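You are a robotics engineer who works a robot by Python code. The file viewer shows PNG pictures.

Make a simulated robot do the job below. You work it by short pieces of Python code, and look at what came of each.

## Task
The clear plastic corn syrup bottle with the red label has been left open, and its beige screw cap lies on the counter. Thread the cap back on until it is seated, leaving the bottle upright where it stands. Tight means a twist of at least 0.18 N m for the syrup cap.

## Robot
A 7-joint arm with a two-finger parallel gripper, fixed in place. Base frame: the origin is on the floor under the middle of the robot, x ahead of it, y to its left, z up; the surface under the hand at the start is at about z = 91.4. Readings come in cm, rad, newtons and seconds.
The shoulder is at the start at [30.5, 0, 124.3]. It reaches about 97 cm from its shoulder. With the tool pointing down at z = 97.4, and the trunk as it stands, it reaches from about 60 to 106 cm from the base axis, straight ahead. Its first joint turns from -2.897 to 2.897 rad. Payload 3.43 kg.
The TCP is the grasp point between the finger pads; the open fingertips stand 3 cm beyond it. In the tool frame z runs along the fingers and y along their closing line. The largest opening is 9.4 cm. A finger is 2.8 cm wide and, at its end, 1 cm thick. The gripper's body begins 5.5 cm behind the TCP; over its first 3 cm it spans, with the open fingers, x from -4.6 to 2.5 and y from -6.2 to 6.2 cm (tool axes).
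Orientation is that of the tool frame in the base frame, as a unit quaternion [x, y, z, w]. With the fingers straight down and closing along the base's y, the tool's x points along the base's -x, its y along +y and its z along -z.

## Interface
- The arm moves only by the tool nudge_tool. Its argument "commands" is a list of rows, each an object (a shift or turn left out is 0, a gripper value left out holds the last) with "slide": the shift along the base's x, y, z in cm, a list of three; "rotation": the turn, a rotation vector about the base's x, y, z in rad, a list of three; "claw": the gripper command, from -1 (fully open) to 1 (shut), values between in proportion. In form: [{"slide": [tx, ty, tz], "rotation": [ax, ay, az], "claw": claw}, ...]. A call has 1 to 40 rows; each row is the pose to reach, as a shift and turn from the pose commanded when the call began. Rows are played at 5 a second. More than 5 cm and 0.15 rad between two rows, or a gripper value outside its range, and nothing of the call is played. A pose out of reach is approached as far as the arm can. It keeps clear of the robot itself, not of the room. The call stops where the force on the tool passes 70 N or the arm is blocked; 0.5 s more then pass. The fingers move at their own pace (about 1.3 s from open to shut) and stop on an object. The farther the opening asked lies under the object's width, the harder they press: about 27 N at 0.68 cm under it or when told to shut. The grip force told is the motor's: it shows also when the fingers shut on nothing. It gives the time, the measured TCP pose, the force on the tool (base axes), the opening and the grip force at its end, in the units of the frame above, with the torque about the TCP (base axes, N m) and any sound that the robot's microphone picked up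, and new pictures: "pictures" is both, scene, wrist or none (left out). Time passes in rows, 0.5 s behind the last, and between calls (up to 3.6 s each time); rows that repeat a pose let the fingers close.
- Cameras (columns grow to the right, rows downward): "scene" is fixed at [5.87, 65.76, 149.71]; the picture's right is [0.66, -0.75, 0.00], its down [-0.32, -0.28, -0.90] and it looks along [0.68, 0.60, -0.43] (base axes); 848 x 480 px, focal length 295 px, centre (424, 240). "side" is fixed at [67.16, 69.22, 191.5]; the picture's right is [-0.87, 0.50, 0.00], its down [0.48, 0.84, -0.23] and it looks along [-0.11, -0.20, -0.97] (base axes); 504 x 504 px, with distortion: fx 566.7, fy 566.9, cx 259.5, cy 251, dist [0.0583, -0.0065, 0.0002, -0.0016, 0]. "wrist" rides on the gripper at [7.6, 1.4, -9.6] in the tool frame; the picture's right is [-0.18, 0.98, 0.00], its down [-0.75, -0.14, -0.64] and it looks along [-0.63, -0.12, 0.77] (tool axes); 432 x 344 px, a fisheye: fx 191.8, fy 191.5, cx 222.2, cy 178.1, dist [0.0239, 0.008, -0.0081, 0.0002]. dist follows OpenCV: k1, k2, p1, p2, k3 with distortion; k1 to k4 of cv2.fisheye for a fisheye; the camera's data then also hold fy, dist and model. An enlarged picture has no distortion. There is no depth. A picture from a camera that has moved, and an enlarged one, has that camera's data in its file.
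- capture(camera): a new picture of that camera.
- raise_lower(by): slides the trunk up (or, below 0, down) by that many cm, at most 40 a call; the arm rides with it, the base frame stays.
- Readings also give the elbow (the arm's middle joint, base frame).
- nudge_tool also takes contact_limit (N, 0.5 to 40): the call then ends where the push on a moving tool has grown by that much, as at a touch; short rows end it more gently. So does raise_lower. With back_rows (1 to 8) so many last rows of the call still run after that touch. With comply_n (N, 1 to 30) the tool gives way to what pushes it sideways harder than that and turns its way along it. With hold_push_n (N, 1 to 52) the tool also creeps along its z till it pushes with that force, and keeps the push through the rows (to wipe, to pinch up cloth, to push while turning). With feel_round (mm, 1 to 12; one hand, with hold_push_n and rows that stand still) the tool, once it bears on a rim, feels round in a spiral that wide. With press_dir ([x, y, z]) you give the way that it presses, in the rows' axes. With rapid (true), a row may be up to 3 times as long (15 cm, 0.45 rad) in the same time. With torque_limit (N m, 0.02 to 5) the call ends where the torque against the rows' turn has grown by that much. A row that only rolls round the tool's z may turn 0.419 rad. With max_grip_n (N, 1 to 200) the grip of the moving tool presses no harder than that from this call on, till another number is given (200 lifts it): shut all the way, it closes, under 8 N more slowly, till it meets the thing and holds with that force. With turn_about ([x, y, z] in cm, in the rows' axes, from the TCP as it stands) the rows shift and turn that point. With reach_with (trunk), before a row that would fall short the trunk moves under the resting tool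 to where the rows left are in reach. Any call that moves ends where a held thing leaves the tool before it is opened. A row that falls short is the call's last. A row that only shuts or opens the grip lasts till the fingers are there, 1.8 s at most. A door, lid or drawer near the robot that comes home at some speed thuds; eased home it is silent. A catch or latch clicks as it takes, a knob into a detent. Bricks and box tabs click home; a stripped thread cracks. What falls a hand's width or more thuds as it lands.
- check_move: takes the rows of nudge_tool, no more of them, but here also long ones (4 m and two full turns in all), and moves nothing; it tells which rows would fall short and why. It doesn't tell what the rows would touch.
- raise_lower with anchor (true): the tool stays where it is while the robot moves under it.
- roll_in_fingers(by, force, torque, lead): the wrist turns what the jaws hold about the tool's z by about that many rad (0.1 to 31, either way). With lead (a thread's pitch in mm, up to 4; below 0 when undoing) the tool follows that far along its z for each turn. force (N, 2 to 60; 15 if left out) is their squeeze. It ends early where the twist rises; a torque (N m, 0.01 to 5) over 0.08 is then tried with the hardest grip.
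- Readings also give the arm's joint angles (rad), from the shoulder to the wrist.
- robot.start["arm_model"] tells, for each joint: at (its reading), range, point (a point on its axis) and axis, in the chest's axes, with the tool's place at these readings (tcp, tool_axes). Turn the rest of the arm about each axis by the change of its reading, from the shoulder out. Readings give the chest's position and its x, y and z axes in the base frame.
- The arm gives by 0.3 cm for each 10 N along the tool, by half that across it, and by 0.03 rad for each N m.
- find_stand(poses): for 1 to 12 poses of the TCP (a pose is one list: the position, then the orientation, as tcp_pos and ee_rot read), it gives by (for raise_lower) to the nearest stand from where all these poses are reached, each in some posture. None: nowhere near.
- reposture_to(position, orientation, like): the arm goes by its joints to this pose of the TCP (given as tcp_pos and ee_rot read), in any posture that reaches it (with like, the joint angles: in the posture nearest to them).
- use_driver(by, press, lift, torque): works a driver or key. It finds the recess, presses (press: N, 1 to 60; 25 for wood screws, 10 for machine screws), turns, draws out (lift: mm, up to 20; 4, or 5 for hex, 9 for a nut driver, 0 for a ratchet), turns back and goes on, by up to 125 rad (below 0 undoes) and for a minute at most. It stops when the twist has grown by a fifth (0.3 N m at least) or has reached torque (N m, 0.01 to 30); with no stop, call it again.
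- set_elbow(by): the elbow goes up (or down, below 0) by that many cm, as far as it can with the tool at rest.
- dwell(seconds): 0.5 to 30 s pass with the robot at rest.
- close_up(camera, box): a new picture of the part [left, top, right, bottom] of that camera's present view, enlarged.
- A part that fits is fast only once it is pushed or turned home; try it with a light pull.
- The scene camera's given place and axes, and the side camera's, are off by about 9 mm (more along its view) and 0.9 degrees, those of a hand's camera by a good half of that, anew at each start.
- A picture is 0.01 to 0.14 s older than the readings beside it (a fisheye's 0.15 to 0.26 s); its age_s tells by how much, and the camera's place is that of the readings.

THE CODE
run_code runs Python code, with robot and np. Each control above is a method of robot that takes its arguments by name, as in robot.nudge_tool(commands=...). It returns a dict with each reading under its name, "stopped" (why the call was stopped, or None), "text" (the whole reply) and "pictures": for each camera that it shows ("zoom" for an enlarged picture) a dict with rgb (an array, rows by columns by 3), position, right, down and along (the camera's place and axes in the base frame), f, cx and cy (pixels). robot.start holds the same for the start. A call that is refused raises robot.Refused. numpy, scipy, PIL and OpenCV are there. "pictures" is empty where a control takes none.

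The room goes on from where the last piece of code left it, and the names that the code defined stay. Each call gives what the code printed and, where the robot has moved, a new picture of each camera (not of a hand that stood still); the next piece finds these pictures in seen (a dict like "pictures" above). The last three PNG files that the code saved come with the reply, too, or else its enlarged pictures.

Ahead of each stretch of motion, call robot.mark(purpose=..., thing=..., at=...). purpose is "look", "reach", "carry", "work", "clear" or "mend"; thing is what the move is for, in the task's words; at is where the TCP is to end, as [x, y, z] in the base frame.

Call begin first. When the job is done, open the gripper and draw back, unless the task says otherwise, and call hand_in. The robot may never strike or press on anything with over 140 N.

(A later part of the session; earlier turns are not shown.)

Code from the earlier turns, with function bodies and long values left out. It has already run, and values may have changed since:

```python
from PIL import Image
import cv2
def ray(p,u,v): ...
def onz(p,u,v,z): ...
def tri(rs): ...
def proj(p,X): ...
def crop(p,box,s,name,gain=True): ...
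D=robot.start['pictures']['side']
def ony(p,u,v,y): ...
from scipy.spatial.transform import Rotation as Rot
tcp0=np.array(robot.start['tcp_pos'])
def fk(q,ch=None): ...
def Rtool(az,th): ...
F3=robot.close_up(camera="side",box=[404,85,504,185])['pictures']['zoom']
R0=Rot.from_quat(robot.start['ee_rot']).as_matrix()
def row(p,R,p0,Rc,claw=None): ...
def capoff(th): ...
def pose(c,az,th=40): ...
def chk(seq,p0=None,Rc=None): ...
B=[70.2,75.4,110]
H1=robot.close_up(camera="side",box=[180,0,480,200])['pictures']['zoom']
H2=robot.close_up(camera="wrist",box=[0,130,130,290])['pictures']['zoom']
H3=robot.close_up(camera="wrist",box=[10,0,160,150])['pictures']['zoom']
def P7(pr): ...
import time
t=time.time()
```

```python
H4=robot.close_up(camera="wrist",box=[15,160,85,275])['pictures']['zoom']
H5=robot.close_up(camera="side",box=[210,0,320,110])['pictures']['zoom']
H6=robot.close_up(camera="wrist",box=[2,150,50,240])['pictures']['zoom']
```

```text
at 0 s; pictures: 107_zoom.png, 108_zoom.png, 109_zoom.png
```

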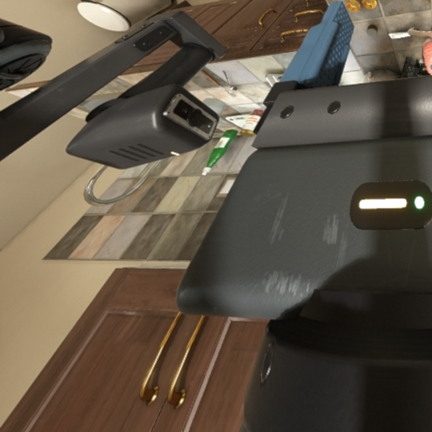

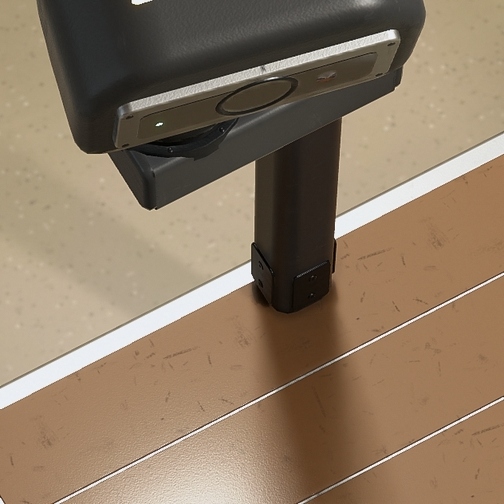

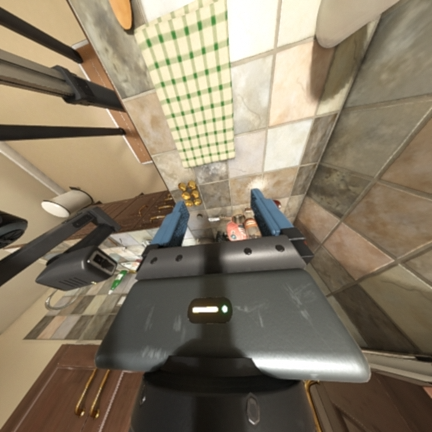

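```python
import re
def short(t):
    if t.startswith('every'): return 'OK'
    m=re.search(r'\(row (\d+): ([^;]*); short by ([\d.]+) cm and ([\d.]+) rad; (\w+)',t)
    return f"r{m.group(1)} {'body' if 'body' in m.group(2) else m.group(2)} {m.group(3)} {m.group(5)[:3]}" if m else t
for th in (45,50,55,60,65,70,75,80,90):
    print(th,[(a,short(chk([pose(B,a,th)]))) for a in (10,20,30,40,50,60,70,80,90,100,110)])
```

```text
45 [(10, 'r1 body 10.7 no'), (20, 'r1 body 7.8 no'), (30, 'r1 body 5.3 no'), (40, 'r1 body 3.6 no'), (50, 'r1 body 3.6 no'), (60, 'r1 body 4.5 ano'), (70, 'r1 body 6.2 ano'), (80, 'r1 body 7.7 ano'), (90, 'r1 body 9.5 ano'), (100, 'r1 body 11.2 ano'), (110, 'r1 body 13.0 ano')]
50 [(10, 'r1 body 8.9 no'), (20, 'r1 body 4.7 no'), (30, 'r1 body 2.4 no'), (40, 'r1 body 1.0 no'), (50, 'r1 body 1.2 no'), (60, 'r1 body 2.4 the'), (70, 'r1 body 4.3 ano'), (80, 'r1 body 6.4 ano'), (90, 'r1 body 8.3 ano'), (100, 'r1 body 10.4 ano'), (110, 'r1 body 12.3 ano')]
55 [(10, 'r1 body 7.0 no'), (20, 'r1 body 2.4 no'), (30, 'OK'), (40, 'OK'), (50, 'OK'), (60, 'r1 body 0.8 ano'), (70, 'r1 body 2.9 ano'), (80, 'r1 body 5.3 ano'), (90, 'r1 body 7.2 ano'), (100, 'r1 body 9.5 ano'), (110, 'r1 body 11.6 ano')]
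60 [(10, 'r1 body 5.3 no'), (20, 'r1 body 1.2 no'), (30, 'OK'), (40, 'OK'), (50, 'OK'), (60, 'OK'), (70, 'r1 body 2.0 ano'), (80, 'r1 body 4.3 ano'), (90, 'r1 body 6.7 ano'), (100, 'r1 body 9.0 ano'), (110, 'r1 body 11.2 ano')]
65 [(10, 'r1 body 3.5 no'), (20, 'OK'), (30, 'OK'), (40, 'OK'), (50, 'OK'), (60, 'OK'), (70, 'r1 body 1.6 ano'), (80, 'r1 body 3.6 ano'), (90, 'r1 body 6.1 ano'), (100, 'r1 body 8.3 ano'), (110, 'r1 body 10.8 ano')]
70 [(10, 'r1 body 3.4 no'), (20, 'OK'), (30, 'OK'), (40, 'OK'), (50, 'OK'), (60, 'OK'), (70, 'r1 body 1.0 ano'), (80, 'r1 body 3.4 ano'), (90, 'r1 body 5.6 ano'), (100, 'r1 body 8.1 ano'), (110, 'r1 body 10.4 ano')]
75 [(10, 'r1 body 2.3 no'), (20, 'OK'), (30, 'OK'), (40, 'OK'), (50, 'OK'), (60, 'OK'), (70, 'r1 body 1.2 ano'), (80, 'r1 body 3.2 ano'), (90, 'r1 body 5.2 ano'), (100, 'r1 body 7.8 ano'), (110, 'r1 body 10.2 ano')]
80 [(10, 'r1 body 2.7 the'), (20, 'OK'), (30, 'OK'), (40, 'OK'), (50, 'OK'), (60, 'OK'), (70, 'r1 body 1.2 ano'), (80, 'r1 body 3.2 ano'), (90, 'r1 body 5.2 ano'), (100, 'r1 body 7.6 ano'), (110, 'r1 body 10.0 ano')]
90 [(10, 'r1 body 2.7 the'), (20, 'r1 body 1.0 ano'), (30, 'OK'), (40, 'OK'), (50, 'OK'), (60, 'OK'), (70, 'r1 body 1.8 ano'), (80, 'r1 body 3.0 ano'), (90, 'r1 body 5.1 ano'), (100, 'r1 body 7.4 ano'), (110, 'r1 body 9.8 ano')]
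at 0 s; pictures: scene, wrist, side
```

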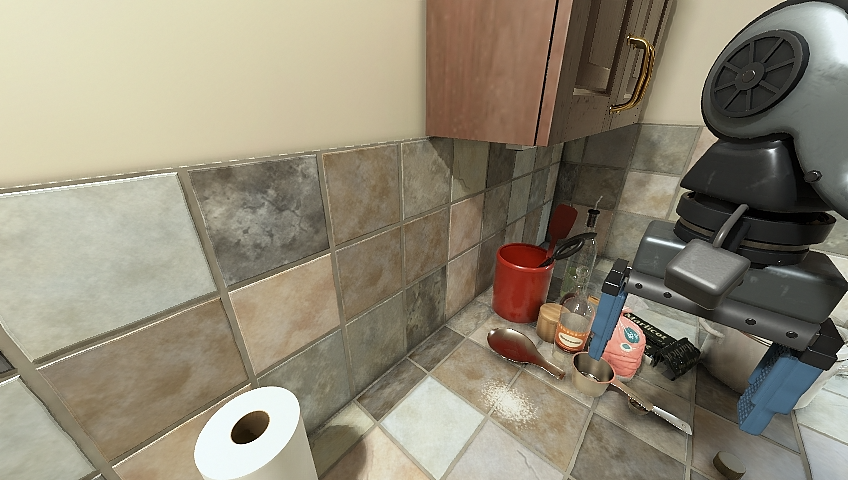

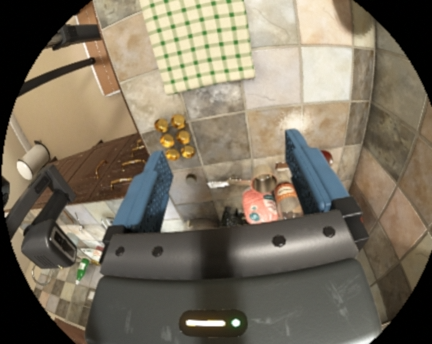

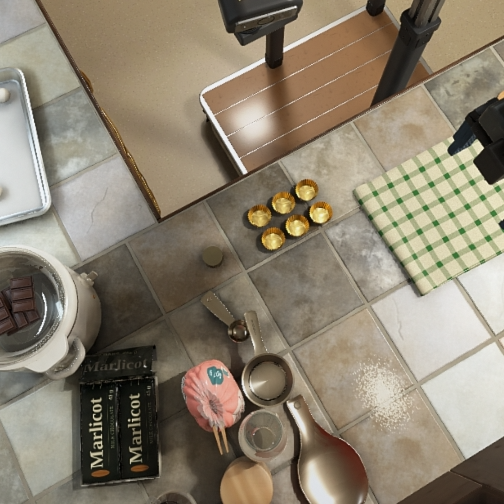

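```python
def sh2(t):
    if t.startswith('every'): return ' OK '
    m=re.search(r'\(row (\d+): ([^;]*); short by ([\d.]+) cm',t)
    return ('b' if 'body' in m.group(2) else 'x')+f"{float(m.group(3)):3.0f}"
azs=(10,20,30,40,50,60,70,80,90,100,110)
print(azs)
for h in (-13,-6,5,10,15,20,25):
  for th in (45,55,65,80):
    print(h,th,' '.join(sh2(chk([pose([70.2,75.4,110+h],a,th)])) for a in azs))
```

```text
(10, 20, 30, 40, 50, 60, 70, 80, 90, 100, 110)
-13 45 b 11 b  8 b  6 b  4 b  4 b  5 b  6 b  8 b 10 b 12 b 14
-13 55 b  7 b  4 b  1  OK  b  0 b  2 b  4 b  6 b  8 b 11 b 13
-13 65 b  6 b  2  OK   OK   OK  b  1 b  2 b  5 b  7 b 10 b 12
-13 80 b  5 b  2  OK   OK   OK   OK   OK  b  4 b  7 b  9 b 12
-6 45 b 10 b  7 b  4 b  3 b  3 b  4 b  6 b  8 b 10 b 12 b 13
-6 55 b  7 b  3  OK   OK   OK  b  1 b  3 b  5 b  8 b 10 b 12
-6 65 b  4 b  1  OK   OK   OK   OK  b  2 b  4 b  6 b  9 b 11
-6 80 b  3 b  1  OK   OK   OK   OK  b  2 b  4 b  6 b  8 b 11
5 45 b 12 b  9 b  6 b  5 b  5 b  5 b  6 b  8 b 10 b 11 b 13
5 55 b  8 b  3  OK   OK   OK  b  2 b  3 b  5 b  7 b 10 b 12
5 65 b  4  OK   OK   OK   OK   OK  b  1 b  3 b  6 b  8 b 11
5 80 b  2  OK   OK   OK   OK   OK  b  1 b  3 b  5 b  7 b 10
10 45 b 13 b 11 b  8 b  6 b  6 b  6 b  7 b  8 b 10 b 12 b 13
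10 55 b  9 b  5 b  1 b  1 b  1 b  2 b  4 b  6 b  8 b 10 b 12
10 65 b  5  OK   OK   OK   OK   OK  b  2 b  4 b  6 b  8 b 10
10 80 b  2  OK   OK   OK   OK   OK  b  1 b  3 b  5 b  7 b 10
15 45 b 15 b 13 b 10 b  9 b  7 b  8 b  8 b 10 b 11 b 12 b 14
15 55 b 11 b  7 b  4 b  2 b  2 b  3 b  4 b  6 b  8 b 10 b 12
15 65 b  7 b  2  OK   OK   OK   OK  b  2 b  4 b  6 b  9 b 11
15 80 b  3  OK   OK   OK   OK   OK  b  1 b  3 b  5 b  7 b 10
20 45 b 17 b 15 b 13 b 11 b 10 b 10 b 10 b 11 b 12 b 13 b 15
20 55 b 13 b 10 b  6 b  4 b  3 b  4 b  6 b  7 b  9 b 11 b 13
20 65 b  9 b  4  OK   OK   OK  b  1 b  2 b  5 b  7 b  9 b 11
20 80 b  4  OK   OK   OK   OK   OK  b  1 b  3 b  5 b  8 b 10
25 45 b 20 b 17 b 16 b 14 b 12 b 12 b 12 b 13 b 14 b 15 b 17
25 55 b 16 b 13 b 10 b  7 b  5 b  6 b  7 b  9 b 11 b 12 b 14
25 65 b 12 b  7 b  3 b  1 b  1 b  2 b  4 b  6 b  8 b 10 b 12
25 80 b  6 b  1  OK   OK   OK   OK  b  1 b  4 b  6 b  8 b 10
at 0 s; pictures: scene, wrist, side
```

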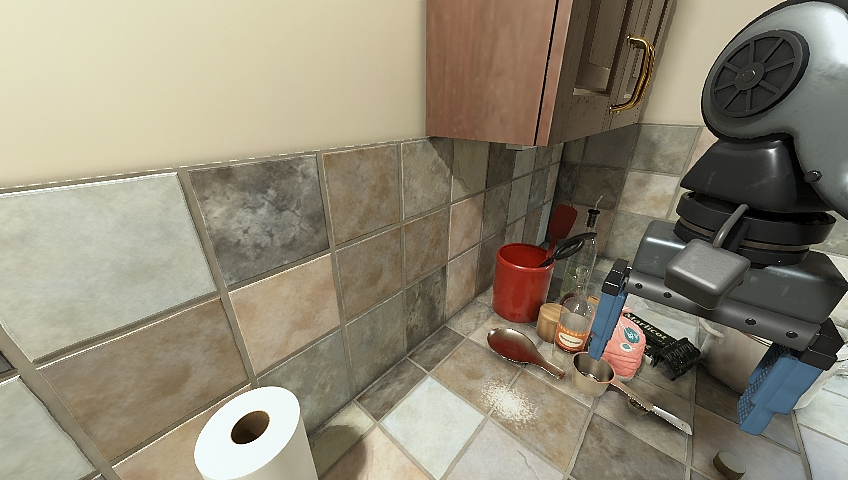

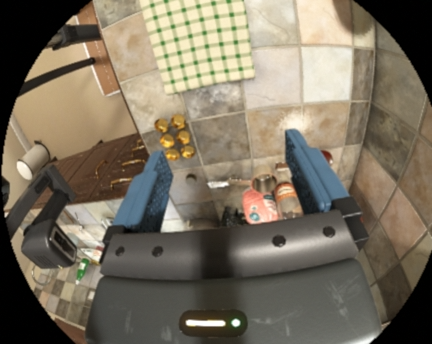

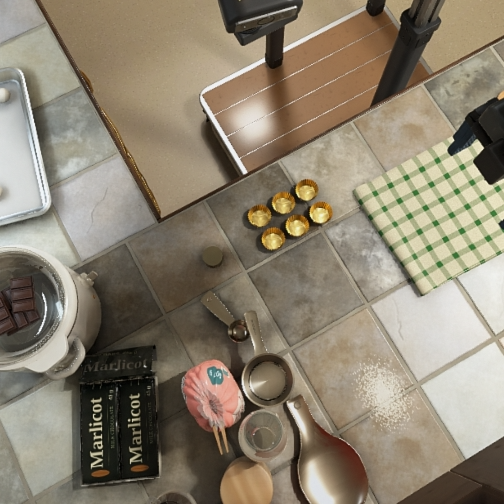

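```python
print('edge',onz(D,163,217,91.4),onz(D,300,146,91.4),onz(D,500,40,91.4))
print('cups',onz(D,259,216,93),onz(D,273,238,93),'spoon',onz(D,208,293,91.5))
print('column',tri([ray(H1,400,60),ray(H3,160,185)]))
C=[63.3,45.7,91.4]
azs=(30,40,50,60,70,80,90,100)
print(azs)
for h in (0,-6,-12):
  for th in (50,55,60,65):
    Ch=np.array(C)+[0,0,h]
    print(h,th,' '.join(sh2(chk([pose(Ch+[-8,10,12],35,35),pose(Ch+[0,2,4],a,th),pose(Ch,a,th)])) for a in azs))
```

```text
edge [67.672 34.443 91.4  ] [38.683 34.889 91.4  ] [-6.397 35.395 91.4  ]
cups [52.512 43.43  93.   ] [52.372 48.248 93.   ] spoon [67.256 50.933 91.5  ]
column (array([ 8.39 , 26.934, 96.446]), [np.float64(0.24546223544846907), np.float64(0.24546223544846305)])
(30, 40, 50, 60, 70, 80, 90, 100)
0 50 b  2 b  3  OK   OK   OK   OK   OK  b  1
0 55 b  6 b  4  OK   OK   OK   OK   OK  b  1
0 60 b  8 b  8 b  5  OK   OK   OK   OK   OK 
0 65 b 10 b  9 b  8  OK   OK   OK   OK   OK 
-6 50 b  9 b  8  OK   OK   OK   OK   OK   OK 
-6 55 b 11 b 11 b 10  OK   OK   OK   OK   OK 
-6 60 b 12 b 12 b 12 b 11  OK   OK   OK   OK 
-6 65 b 12 b 12 b 12 b 12 b 11  OK   OK   OK 
-12 50 b 14 b 14 b 14 b 14 b 14  OK   OK   OK 
-12 55 b 14 b 14 b 14 b 14 b 15 b 15  OK   OK 
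-12 60 b 14 b 14 b 14 b 15 b 15 b 15 b 15  OK 
-12 65 b 14 b 14 b 15 b 15 b 15 b 15 b 16 b 16
at 0 s; pictures: scene, wrist, side
```

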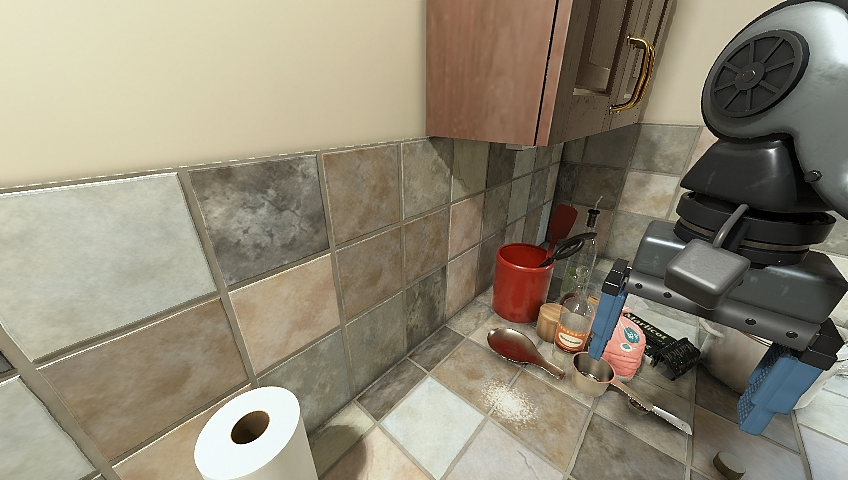

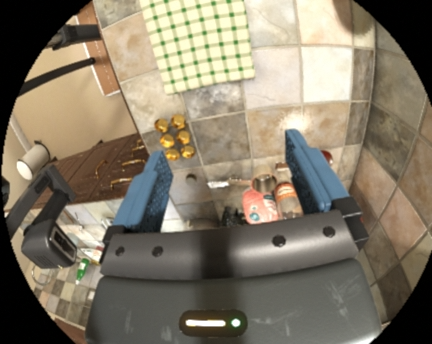

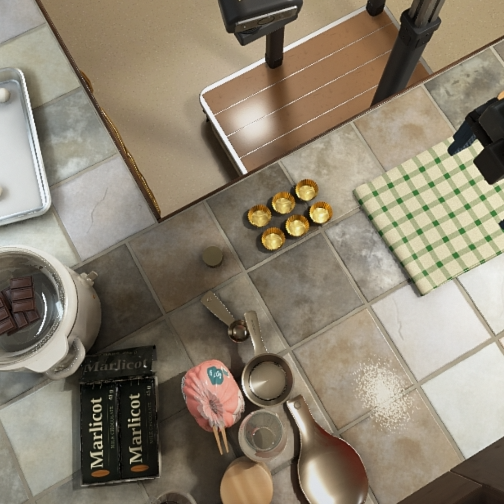

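```python
import itertools
CT=np.array([7.6,1.4,-9.6]); CR=np.array([[-0.18,0.98,0],[-0.75,-0.14,-0.64],[-0.63,-0.12,0.77]]).T
def boxpts(c,R,lo,hi):
    return np.array([c+R@np.array(k) for k in itertools.product(*zip(lo,hi))])
def drawbox(im,p,pts,col=(255,255,0)):
    uv=proj(p,pts)
    for i in range(8):
        for b in (1,2,4):
            if not i&b: cv2.line(im,tuple(int(x) for x in uv[i]),tuple(int(x) for x in uv[i|b]),col,1,cv2.LINE_AA)
K1=robot.close_up(camera="scene",box=[600,160,848,380])['pictures']['zoom']
hb=boxpts(CT,CR,(-2.1,-2.1,-2.3),(2.1,2.1,0))
bb=boxpts(np.zeros(3),np.eye(3),(-4.6,-6.2,-8.5),(2.5,6.2,-5.5))
for n,p in (('a',K1),('b',F3)):
    im=p['rgb'].copy()
    drawbox(im,p,hb@R0.T+tcp0+[0.3,0.5,0]); drawbox(im,p,bb@R0.T+tcp0+[0.3,0.5,0],(0,255,0))
    Image.fromarray(im).save(n+'.png')
```

```text
at 0 s; pictures: a.png, b.png
```

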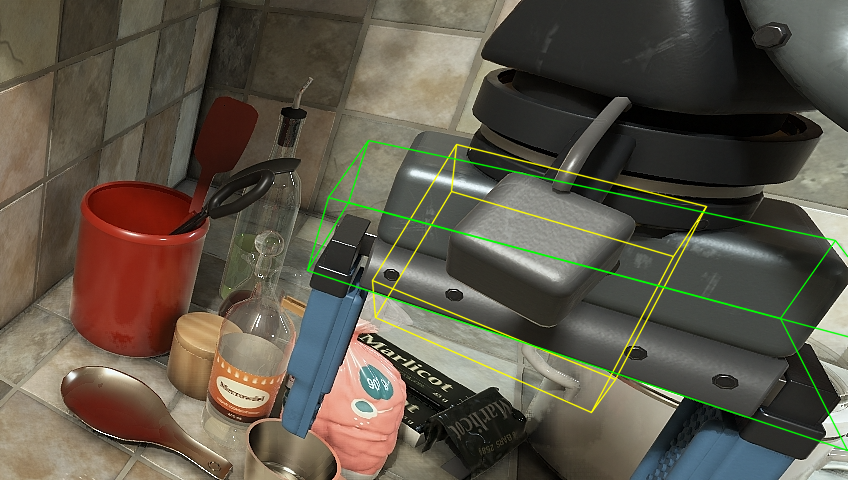

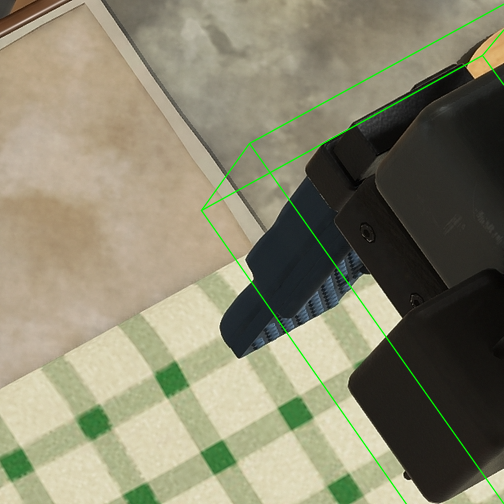

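```python
def capoff(th):
    R=Rtool(0,th)
    return np.array([1.4,0,3.0])+R.T@np.array([-0.45,0,-0.25])
for th in (60,63,66,70,75,80):
    ok=[a for a in range(14,70,2) if chk([pose(B,40,th),pose(B,a,th)]).startswith('every')]
    print(th,ok[0],ok[-1])
def ease(n): 
    s=np.arange(1,n+1)/n; return s-np.sin(2*np.pi*s)/(2*np.pi)*0.85
TH=65
pg,Rg=pose([63.3,44.7,96.0],90,TH)
from scipy.spatial.transform import Slerp
def path(p0,Ra,p1,Rb,n,bulge=(0,0,0)):
    sl=Slerp([0,1],Rot.from_matrix([Ra,Rb]))
    return [(p0+(p1-p0)*s+4*s*(1-s)*np.array(bulge),sl(min(s,1)).as_matrix()) for s in ease(n)]
for bulge in ((0,0,0),(0,2,-2),(0,4,-4)):
    seq=path(tcp0,R0,pg,Rg,25,bulge)
    print(bulge,chk(seq+[pose(C,90,TH)]))
```

```text
60 24 58
63 22 58
66 20 60
70 20 68
75 14 56
80 18 66
(0, 0, 0) would fall short: row 5 (row 5: the arm would meet the robot's body; short by 1.1 cm and 0.035 rad; another posture of the arm reaches the last pose; with reach_with the robot looks for a place from which the rows are in reach)
(0, 2, -2) every row is in reach
(0, 4, -4) would fall short: row 6 (row 6: the arm would meet the robot's body; short by 1.8 cm and 0.07 rad; another posture of the arm reaches the last pose; with reach_with the robot looks for a place from which the rows are in reach)
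at 0 s; pictures: scene, wrist, side
```

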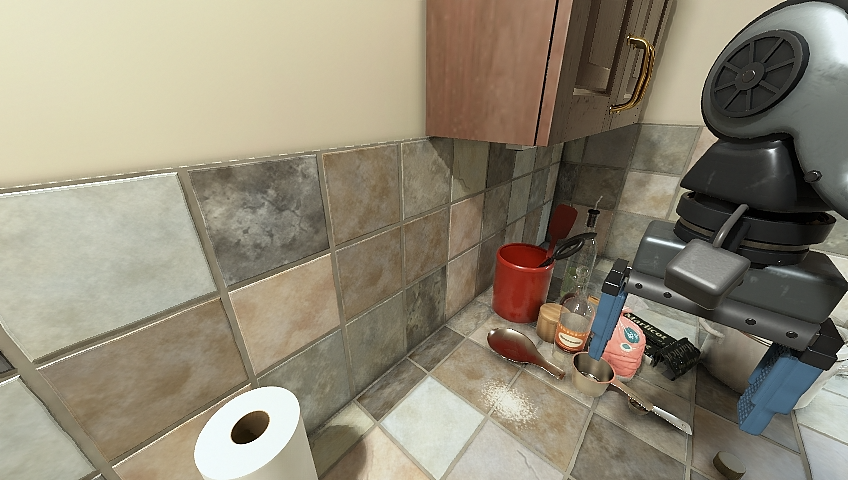

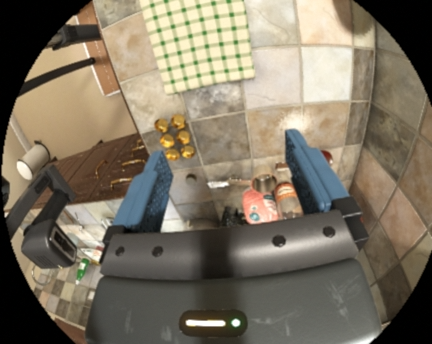

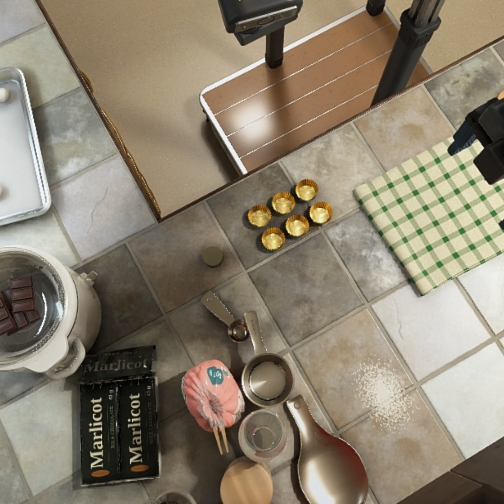

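```python
X,e=tri([ray(H4,222,55),ray(H5,155,205)]);print('bracket end',X,e)
print(onz(H5,400,85,X[2]),onz(H4,183,12,X[2]))
print('head front L',tri([ray(H4,218,118),ray(H5,120,108)]),'R',tri([ray(H4,165,112),ray(H5,398,32)]))
def onx(p,u,v,x):
    o,d=ray(p,u,v); return o+d*(x-o[0])/d[0]
for uv in ((150,40),(100,75),(50,105),(0,140)):
    print(uv,[ony(H4,*uv,y) for y in (27,22,17)])
L1=robot.close_up(camera="wrist",box=[20,165,80,225])['pictures']['zoom']
L2=robot.close_up(camera="wrist",box=[20,215,80,275])['pictures']['zoom']
```

```text
bracket end [ 44.648  25.357 116.547] [np.float64(0.3784680206612335), np.float64(0.37846802066123814)]
[ 35.813  25.851 116.547] [ 34.951  26.609 116.547]
head front L (array([ 47.912,  29.443, 127.447]), [np.float64(0.5484344674034931), np.float64(0.5484344674034767)]) R (array([ 40.69 ,  32.256, 130.076]), [np.float64(0.0029514214268188516), np.float64(0.0029514214267948296)])
(150, 40) [array([ 35.503,  27.   , 122.365]), array([ 36.981,  22.   , 119.838]), array([ 38.459,  17.   , 117.311])]
(100, 75) [array([ 35.64 ,  27.   , 127.867]), array([ 37.137,  22.   , 126.102]), array([ 38.634,  17.   , 124.337])]
(50, 105) [array([ 35.399,  27.   , 131.481]), array([ 36.863,  22.   , 130.217]), array([ 38.327,  17.   , 128.953])]
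(0, 140) [array([ 35.515,  27.   , 134.481]), array([ 36.995,  22.   , 133.632]), array([ 38.475,  17.   , 132.784])]
at 0 s; pictures: 789_zoom.png, 790_zoom.png
```

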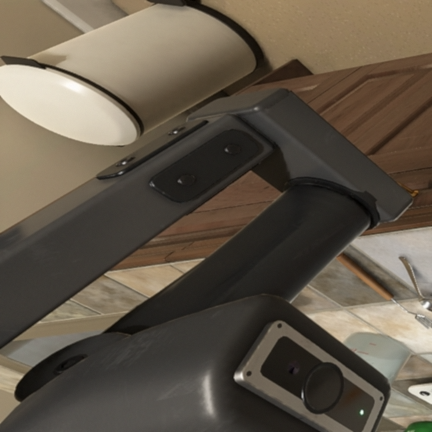

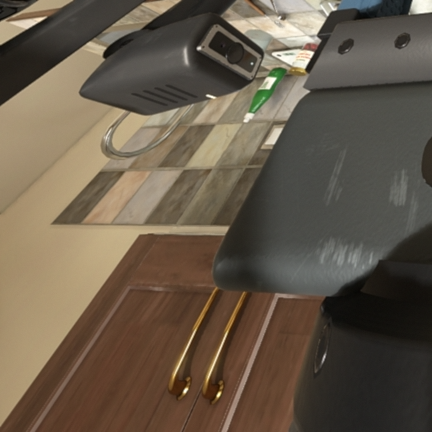

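```python
from scipy.interpolate import CubicSpline, PchipInterpolator
def kpose(k):  # k = x,y,z of TCP, az, th
    return np.array(k[:3],float),Rtool(k[3],k[4])
def kpath(keys,n):
    keys=np.array(keys,float)
    w=np.array([1,1,1,0.4,0.4])
    d=np.r_[0,np.cumsum(np.linalg.norm(np.diff(keys,axis=0)*w,axis=1))];d/=d[-1]
    f=PchipInterpolator(d,keys)
    return [kpose(f(min(s,1))) for s in ease(n)]
def key(c,az,th): return list(pose(c,az,th)[0])+[az,th]
TH=66
k0=list(tcp0)+[0,0]
for mid in ([52,57,111,25,25],[54,58,108,30,25],[55,55,110,30,20],[52,55,108,30,20]):
    seq=kpath([k0,mid,key([63.3,44.7,96],90,TH)],26)
    print(mid,short(chk(seq+[pose(C,90,TH)])))
pre=[kpose([54,58,108,30,25]),pose([63.3,44.7,96],90,TH),pose(C,90,TH)]
for h in (0,-6,-10,-13):
    Bh=np.array(B)+[0,0,h]
    for via in ([],[pose([63,50,97],85,TH)],[pose([63,50,97],85,TH),pose([64,66,102+h*0.3],55,TH)]):
        res=[]
        for a in (15,20,25,30,40,50,60,65,70,80,90):
            res.append(sh2(chk(pre+via+[pose(Bh+[0,0,3],55,TH),pose(Bh,55,TH),pose(Bh,a,TH)])))
        print(h,len(via),' '.join(res))
```

```text
[52, 57, 111, 25, 25] OK
[54, 58, 108, 30, 25] OK
[55, 55, 110, 30, 20] OK
[52, 55, 108, 30, 20] OK
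0 0 b  0  OK   OK   OK   OK   OK   OK   OK  b  0 b  0 b  1
0 1 b  0  OK   OK   OK   OK   OK   OK   OK  b  0 b  0 b  1
0 2  OK   OK   OK   OK   OK   OK   OK   OK  b  0 b  0 b  1
-6 0 b  1 b  0 b  0  OK   OK   OK   OK   OK  b  0 b  0 b  1
-6 1 b  1 b  0 b  0  OK   OK   OK   OK   OK  b  0 b  0 b  1
-6 2 b  1 b  0 b  0  OK   OK   OK   OK   OK  b  0 b  0 b  1
-10 0 b  1 b  0 b  0 b  0  OK   OK   OK   OK  b  0 b  1 b  1
-10 1 b  1 b  0 b  0 b  0  OK   OK   OK   OK  b  0 b  0 b  1
-10 2 b  1 b  0 b  0 b  0  OK   OK   OK   OK  b  0 b  0 b  1
-13 0 b  1 b  0 b  0  OK   OK   OK   OK  b  0 b  0 b  1 b  1
-13 1 b  1 b  0 b  0  OK   OK   OK   OK  b  0 b  0 b  1 b  1
-13 2 b  1 b  0 b  0  OK   OK   OK   OK  b  0 b  0 b  1 b  1
at 0 s; pictures: scene, wrist, side
```

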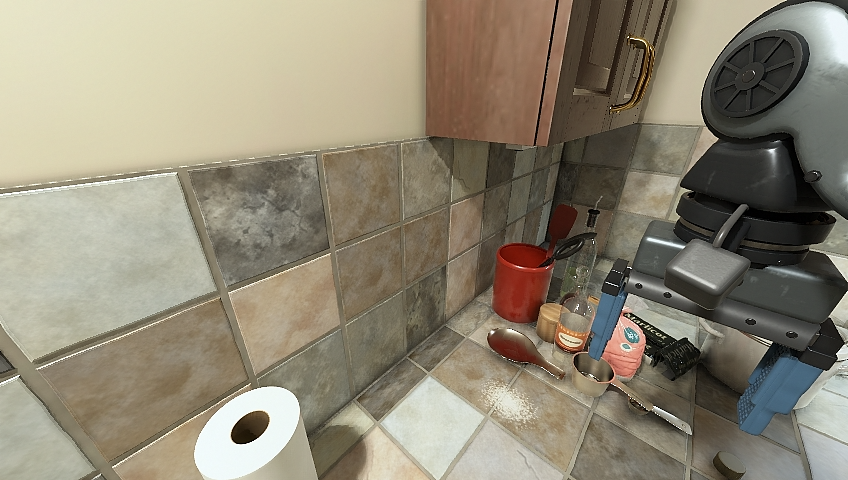

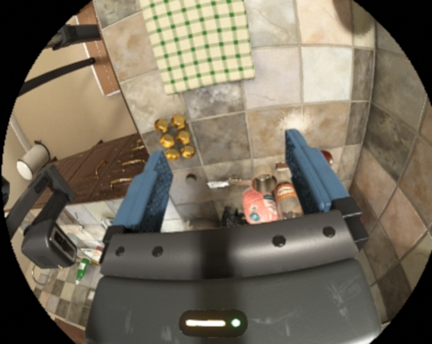

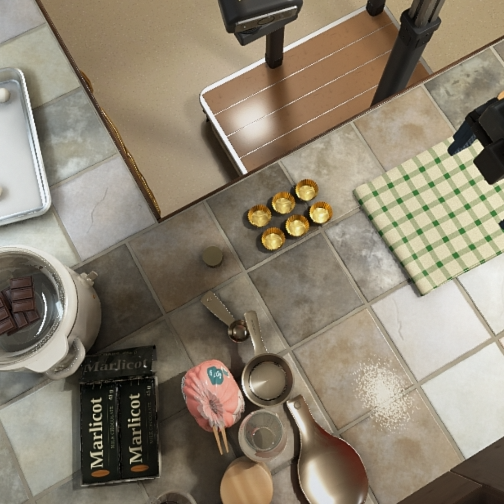

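```python
hb=boxpts(CT,CR,(-1.5,-1.5,-1.5),(1.5,1.5,0.3))
seq=kpath([k0,[53,57,110,28,24],key([63.3,44.7,96.5],90,TH)],26)
print(short(chk(seq+[pose(C,90,TH)])))
pp,Rp=tcp0,R0
for p,R in seq:
    h=hb@R.T+p
    print(p,'cam',h[h[:,2].argmin()],'wrist',p-20.5*R[:,2],round(np.linalg.norm(p-pp),1),round(Rot.from_matrix(R@Rp.T).magnitude(),3));pp,Rp=p,R
p,R=pose(C,90,TH);print(hb@R.T+p)
```

```text
OK
[ 32.809  61.649 130.527] cam [ 23.97   61.724 138.902] wrist [ 32.73   61.649 151.027] 0.5 0.005
[ 33.238  61.632 130.093] cam [ 24.357  61.668 138.423] wrist [ 33.055  61.631 150.592] 0.6 0.007
[ 33.861  61.602 129.463] cam [ 24.916  61.577 137.725] wrist [ 33.522  61.597 149.96 ] 0.9 0.01
[ 34.755  61.547 128.558] cam [ 25.719  61.427 136.719] wrist [ 34.185  61.533 149.05 ] 1.3 0.015
[ 35.978  61.45  127.32 ] cam [ 26.814  61.184 135.334] wrist [ 35.077  61.414 147.8  ] 1.7 0.022
[ 37.558  61.287 125.721] cam [ 28.227  60.803 133.529] wrist [ 36.204  61.201 146.176] 2.3 0.032
[ 39.488  61.029 123.767] cam [ 29.952  60.231 131.296] wrist [ 37.538  60.844 144.173] 2.8 0.043
[ 41.724  60.647 121.502] cam [ 31.956  59.412 128.667] wrist [ 39.027  60.277 141.821] 3.2 0.056
[ 44.181  60.121 119.009] cam [ 34.18   58.299 125.712] wrist [ 40.59   59.428 139.181] 3.5 0.071
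[ 46.743  59.44  116.406] cam [ 36.544  56.867 122.54 ] wrist [ 42.139  58.23  136.346] 3.7 0.086
[ 49.267  58.615 113.834] cam [ 38.955  55.129 119.291] wrist [ 43.591  56.635 133.432] 3.7 0.101
[ 51.599  57.677 111.444] cam [ 41.312  53.144 116.122] wrist [ 44.878  54.641 130.572] 3.5 0.113
[ 53.618  56.659 109.36 ] cam [ 43.535  50.996 113.173] wrist [ 45.982  52.279 127.874] 3.1 0.123
[ 55.486  55.406 107.429] cam [ 45.863  48.511 110.282] wrist [ 47.174  49.339 125.159] 3.0 0.137
[ 57.206  53.922 105.65 ] cam [ 48.34   45.776 107.471] wrist [ 48.6    45.877 122.427] 2.9 0.149
[ 58.716  52.3   104.086] cam [ 50.88   43.012 104.851] wrist [ 50.292  42.14  119.772] 2.7 0.154
[ 59.977  50.643 102.775] cam [ 53.362  40.424 102.509] wrist [ 52.213  38.422 117.288] 2.5 0.152
[ 60.98   49.045 101.728] cam [ 55.658  38.162 100.501] wrist [ 54.256  34.991 115.052] 2.2 0.143
[ 61.74   47.585 100.929] cam [56.866 34.686 98.762] wrist [ 56.273  32.036 113.119] 1.8 0.129
[ 62.29   46.321 100.346] cam [58.674 33.175 97.351] wrist [ 58.121  29.647 111.52 ] 1.5 0.111
[62.67  45.283 99.939] cam [60.092 32.062 96.278] wrist [ 59.694  27.82  110.254] 1.2 0.091
[62.924 44.479 99.665] cam [61.146 31.276 95.496] wrist [ 60.94   26.494 109.301] 0.9 0.07
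[63.086 43.889 99.487] cam [61.888 30.743 94.95 ] wrist [ 61.863  25.576 108.618] 0.6 0.051
[63.188 43.479 99.374] cam [62.388 30.392 94.584] wrist [ 62.51   24.965 108.15 ] 0.4 0.036
[63.253 43.196 99.302] cam [62.726 30.16  94.338] wrist [ 62.957  24.556 107.83 ] 0.3 0.025
[63.3   42.979 99.249] cam [62.98  29.988 94.153] wrist [ 63.3    24.251 107.587] 0.2 0.019
[[62.98  30.988 89.053]
 [63.196 32.715 89.525]
 [63.4   30.149 91.889]
 [63.616 31.876 92.361]
 [60.04  31.207 89.546]
 [60.256 32.935 90.018]
 [60.46  30.368 92.382]
 [60.676 32.096 92.854]]
at 0 s; pictures: scene, wrist, side
```

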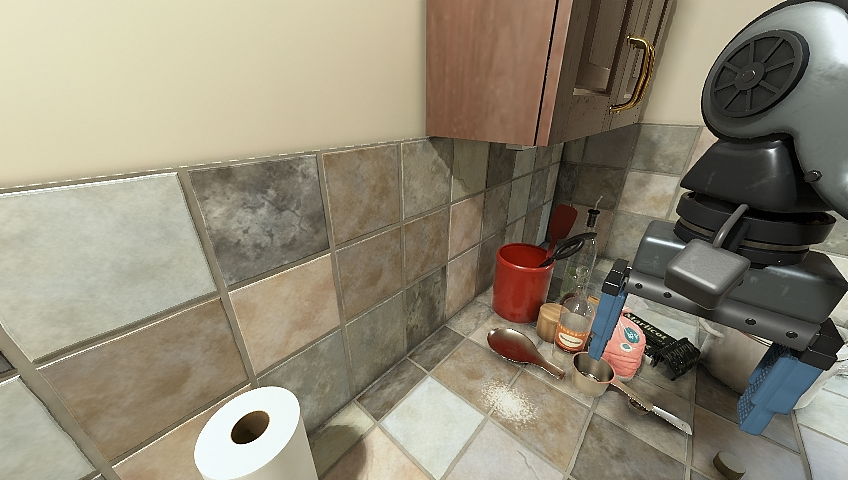

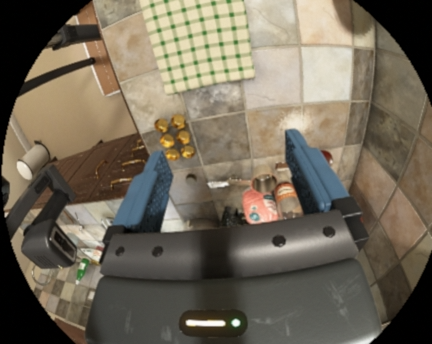

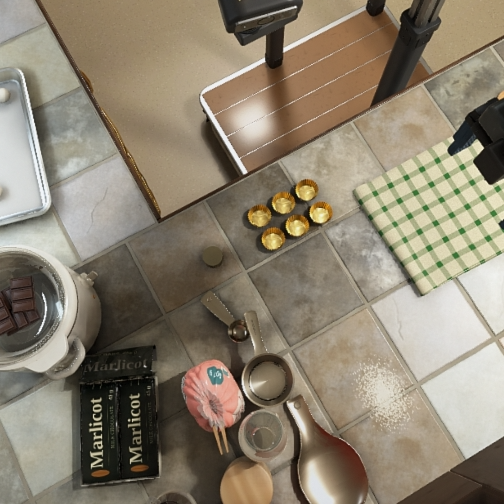

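```python
cmd_p,cmd_R=tcp0.copy(),R0.copy()
last=robot.start
def claw_for(w): return float(np.clip(1-2*w/9.4,-1,1))
def state(r):
    return np.array(r['tcp_pos'],float),Rot.from_quat(r['ee_rot']).as_matrix()
def go(seq,claws=None,**kw):
    global cmd_p,cmd_R,last
    if claws is None or np.isscalar(claws): claws=[claws]*len(seq)
    rows=[row(p,R,cmd_p,cmd_R,c) for (p,R),c in zip(seq,claws)]
    r=robot.nudge_tool(commands=rows,**kw); last=r
    p,R=state(r)
    print(r['text'])
    print('err',p-seq[-1][0],Rot.from_matrix(R@seq[-1][1].T).as_rotvec())
    if r['stopped'] is None and 'hold_push_n' not in kw: cmd_p,cmd_R=np.array(seq[-1][0]),seq[-1][1]
    else: cmd_p,cmd_R=p,R
    return r
seq=kpath([k0,[53,57,110,28,24],key([63.3,44.9,98.0],90,TH)],30)
t=chk(seq+[pose(C,90,TH)]);print(t)
if t.startswith('every'):
    robot.mark(purpose="reach",thing="beige screw cap",at=[float(x) for x in pose(C,90,TH)[0]])
    r=go(seq,[-1]*14+[claw_for(5.6)]*16)
```

```text
every row is in reach
clock: 7.2
tcp_pos: [63.27, 42.91, 101.05]
ee_rot: [-0.593, 0.594, 0.384, 0.385]
force: [-0.1, -0.6, 0.4]
torque: [0.02, -0.01, 0.04]
width: 5.59
gripper_force: 0.0
joint angles: [-1.726, 0.915, 1.578, 2.152, 0.255, -1.991, -1.374]
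elbow: [29.54, 32.23, 99.47]
joints allow a turn about the tool's z of: [4.363, -2.269]
trunk travel left (down, up): [-35.8, 13.2]
chest position: [30.64, 0.11, 124.19]
chest axes: [[1.0, 0.0, -0.0012], [0.0, 1.0, -0.001], [0.0012, 0.001, 1.0]]
err [-0.03  -0.269  0.301] [-0.002 -0.    -0.002]
at 7 s; pictures: scene, wrist, side
```

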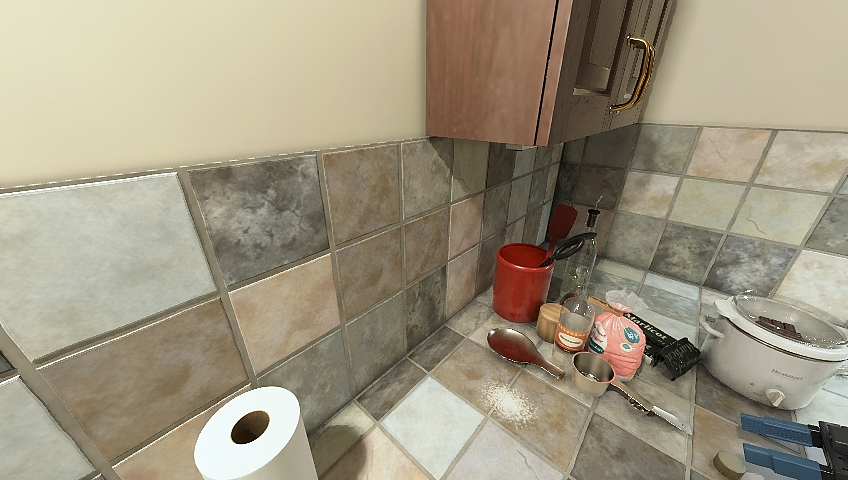

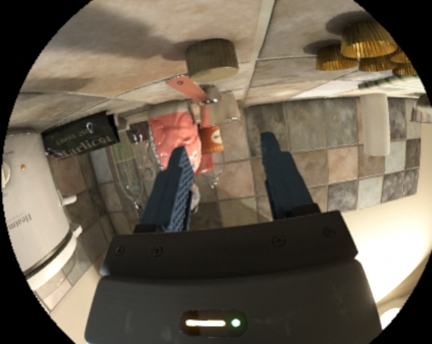

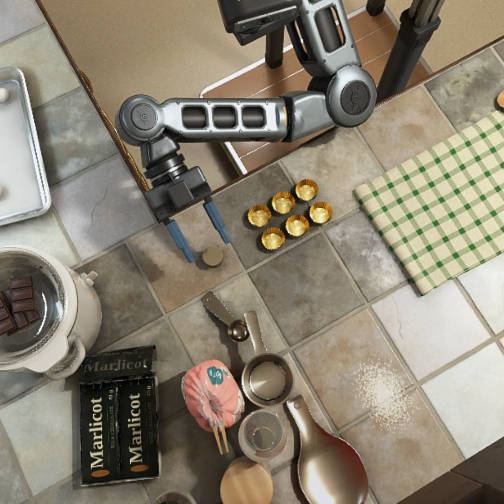

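```python
def cu(cam,box):
    return robot.close_up(camera=cam,box=[float(b) for b in box])['pictures']['zoom']
print({a:b for a,b in seen['wrist'].items() if a!='rgb'})
p1,R1=state(last)
print(p1+R1@CT, tcp0+R0@CT)
W1=seen['wrist']
M1=cu('side',[160,195,244,279])
M2=cu('scene',[700,400,780,480])
M3=cu('wrist',[160,30,300,170])
print(robot.capture(camera='wrist')['text'])
```

```text
{'position': array([61.93, 31.15, 97.91]), 'right': array([-0.983,  0.08 ,  0.168]), 'down': array([ 0.139, -0.281,  0.95 ]), 'along': array([0.123, 0.956, 0.265]), 'f': 191.8, 'cx': 222.2, 'cy': 178.1, 'fy': 191.5, 'dist': array([ 0.024,  0.008, -0.008,  0.   ]), 'model': 'fisheye', 'age_s': 0.224}
[61.848 31.045 98.037] [ 24.88   63.079 140.457]
taken
at 7 s; pictures: 933_zoom.png, 934_zoom.png, 935_zoom.png
```

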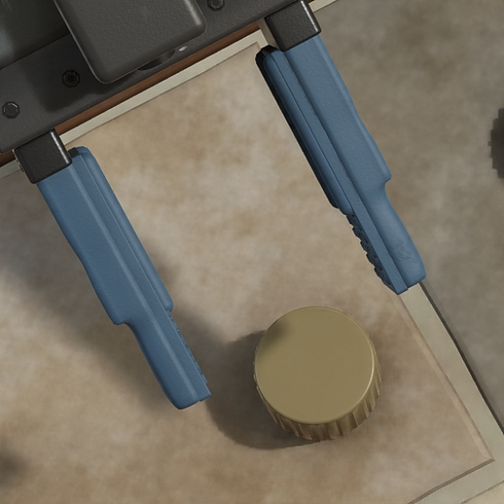

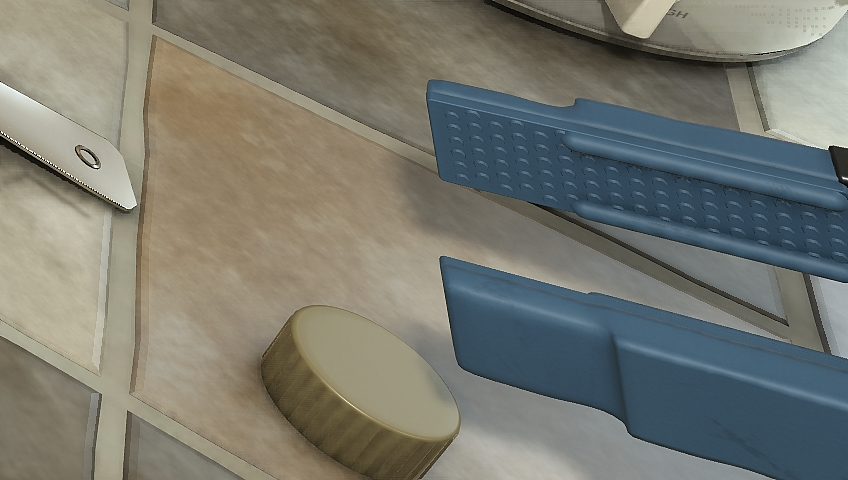

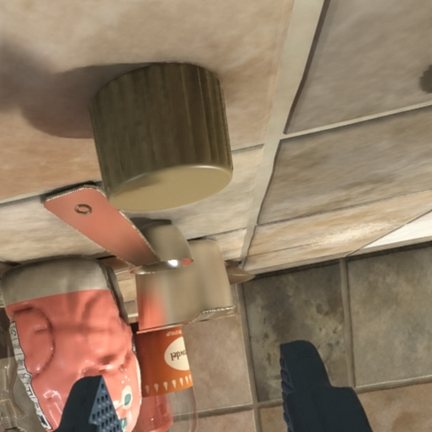

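```python
M4=cu('wrist',[178,28,246,96])
M5=cu('wrist',[175,150,245,220])
M6=cu('scene',[570,270,650,350])
for n,h,s in zip('abc',(M4,M5,M6),(2,2,1)): Image.fromarray(cv2.resize(h['rgb'],None,fx=s,fy=s,interpolation=cv2.INTER_CUBIC)).save(n+'.png')
print(proj(M5,[70.2,75.43,111])*2)
```

```text
[[467.412 401.185]]
at 7 s; pictures: a.png, b.png, c.png
```

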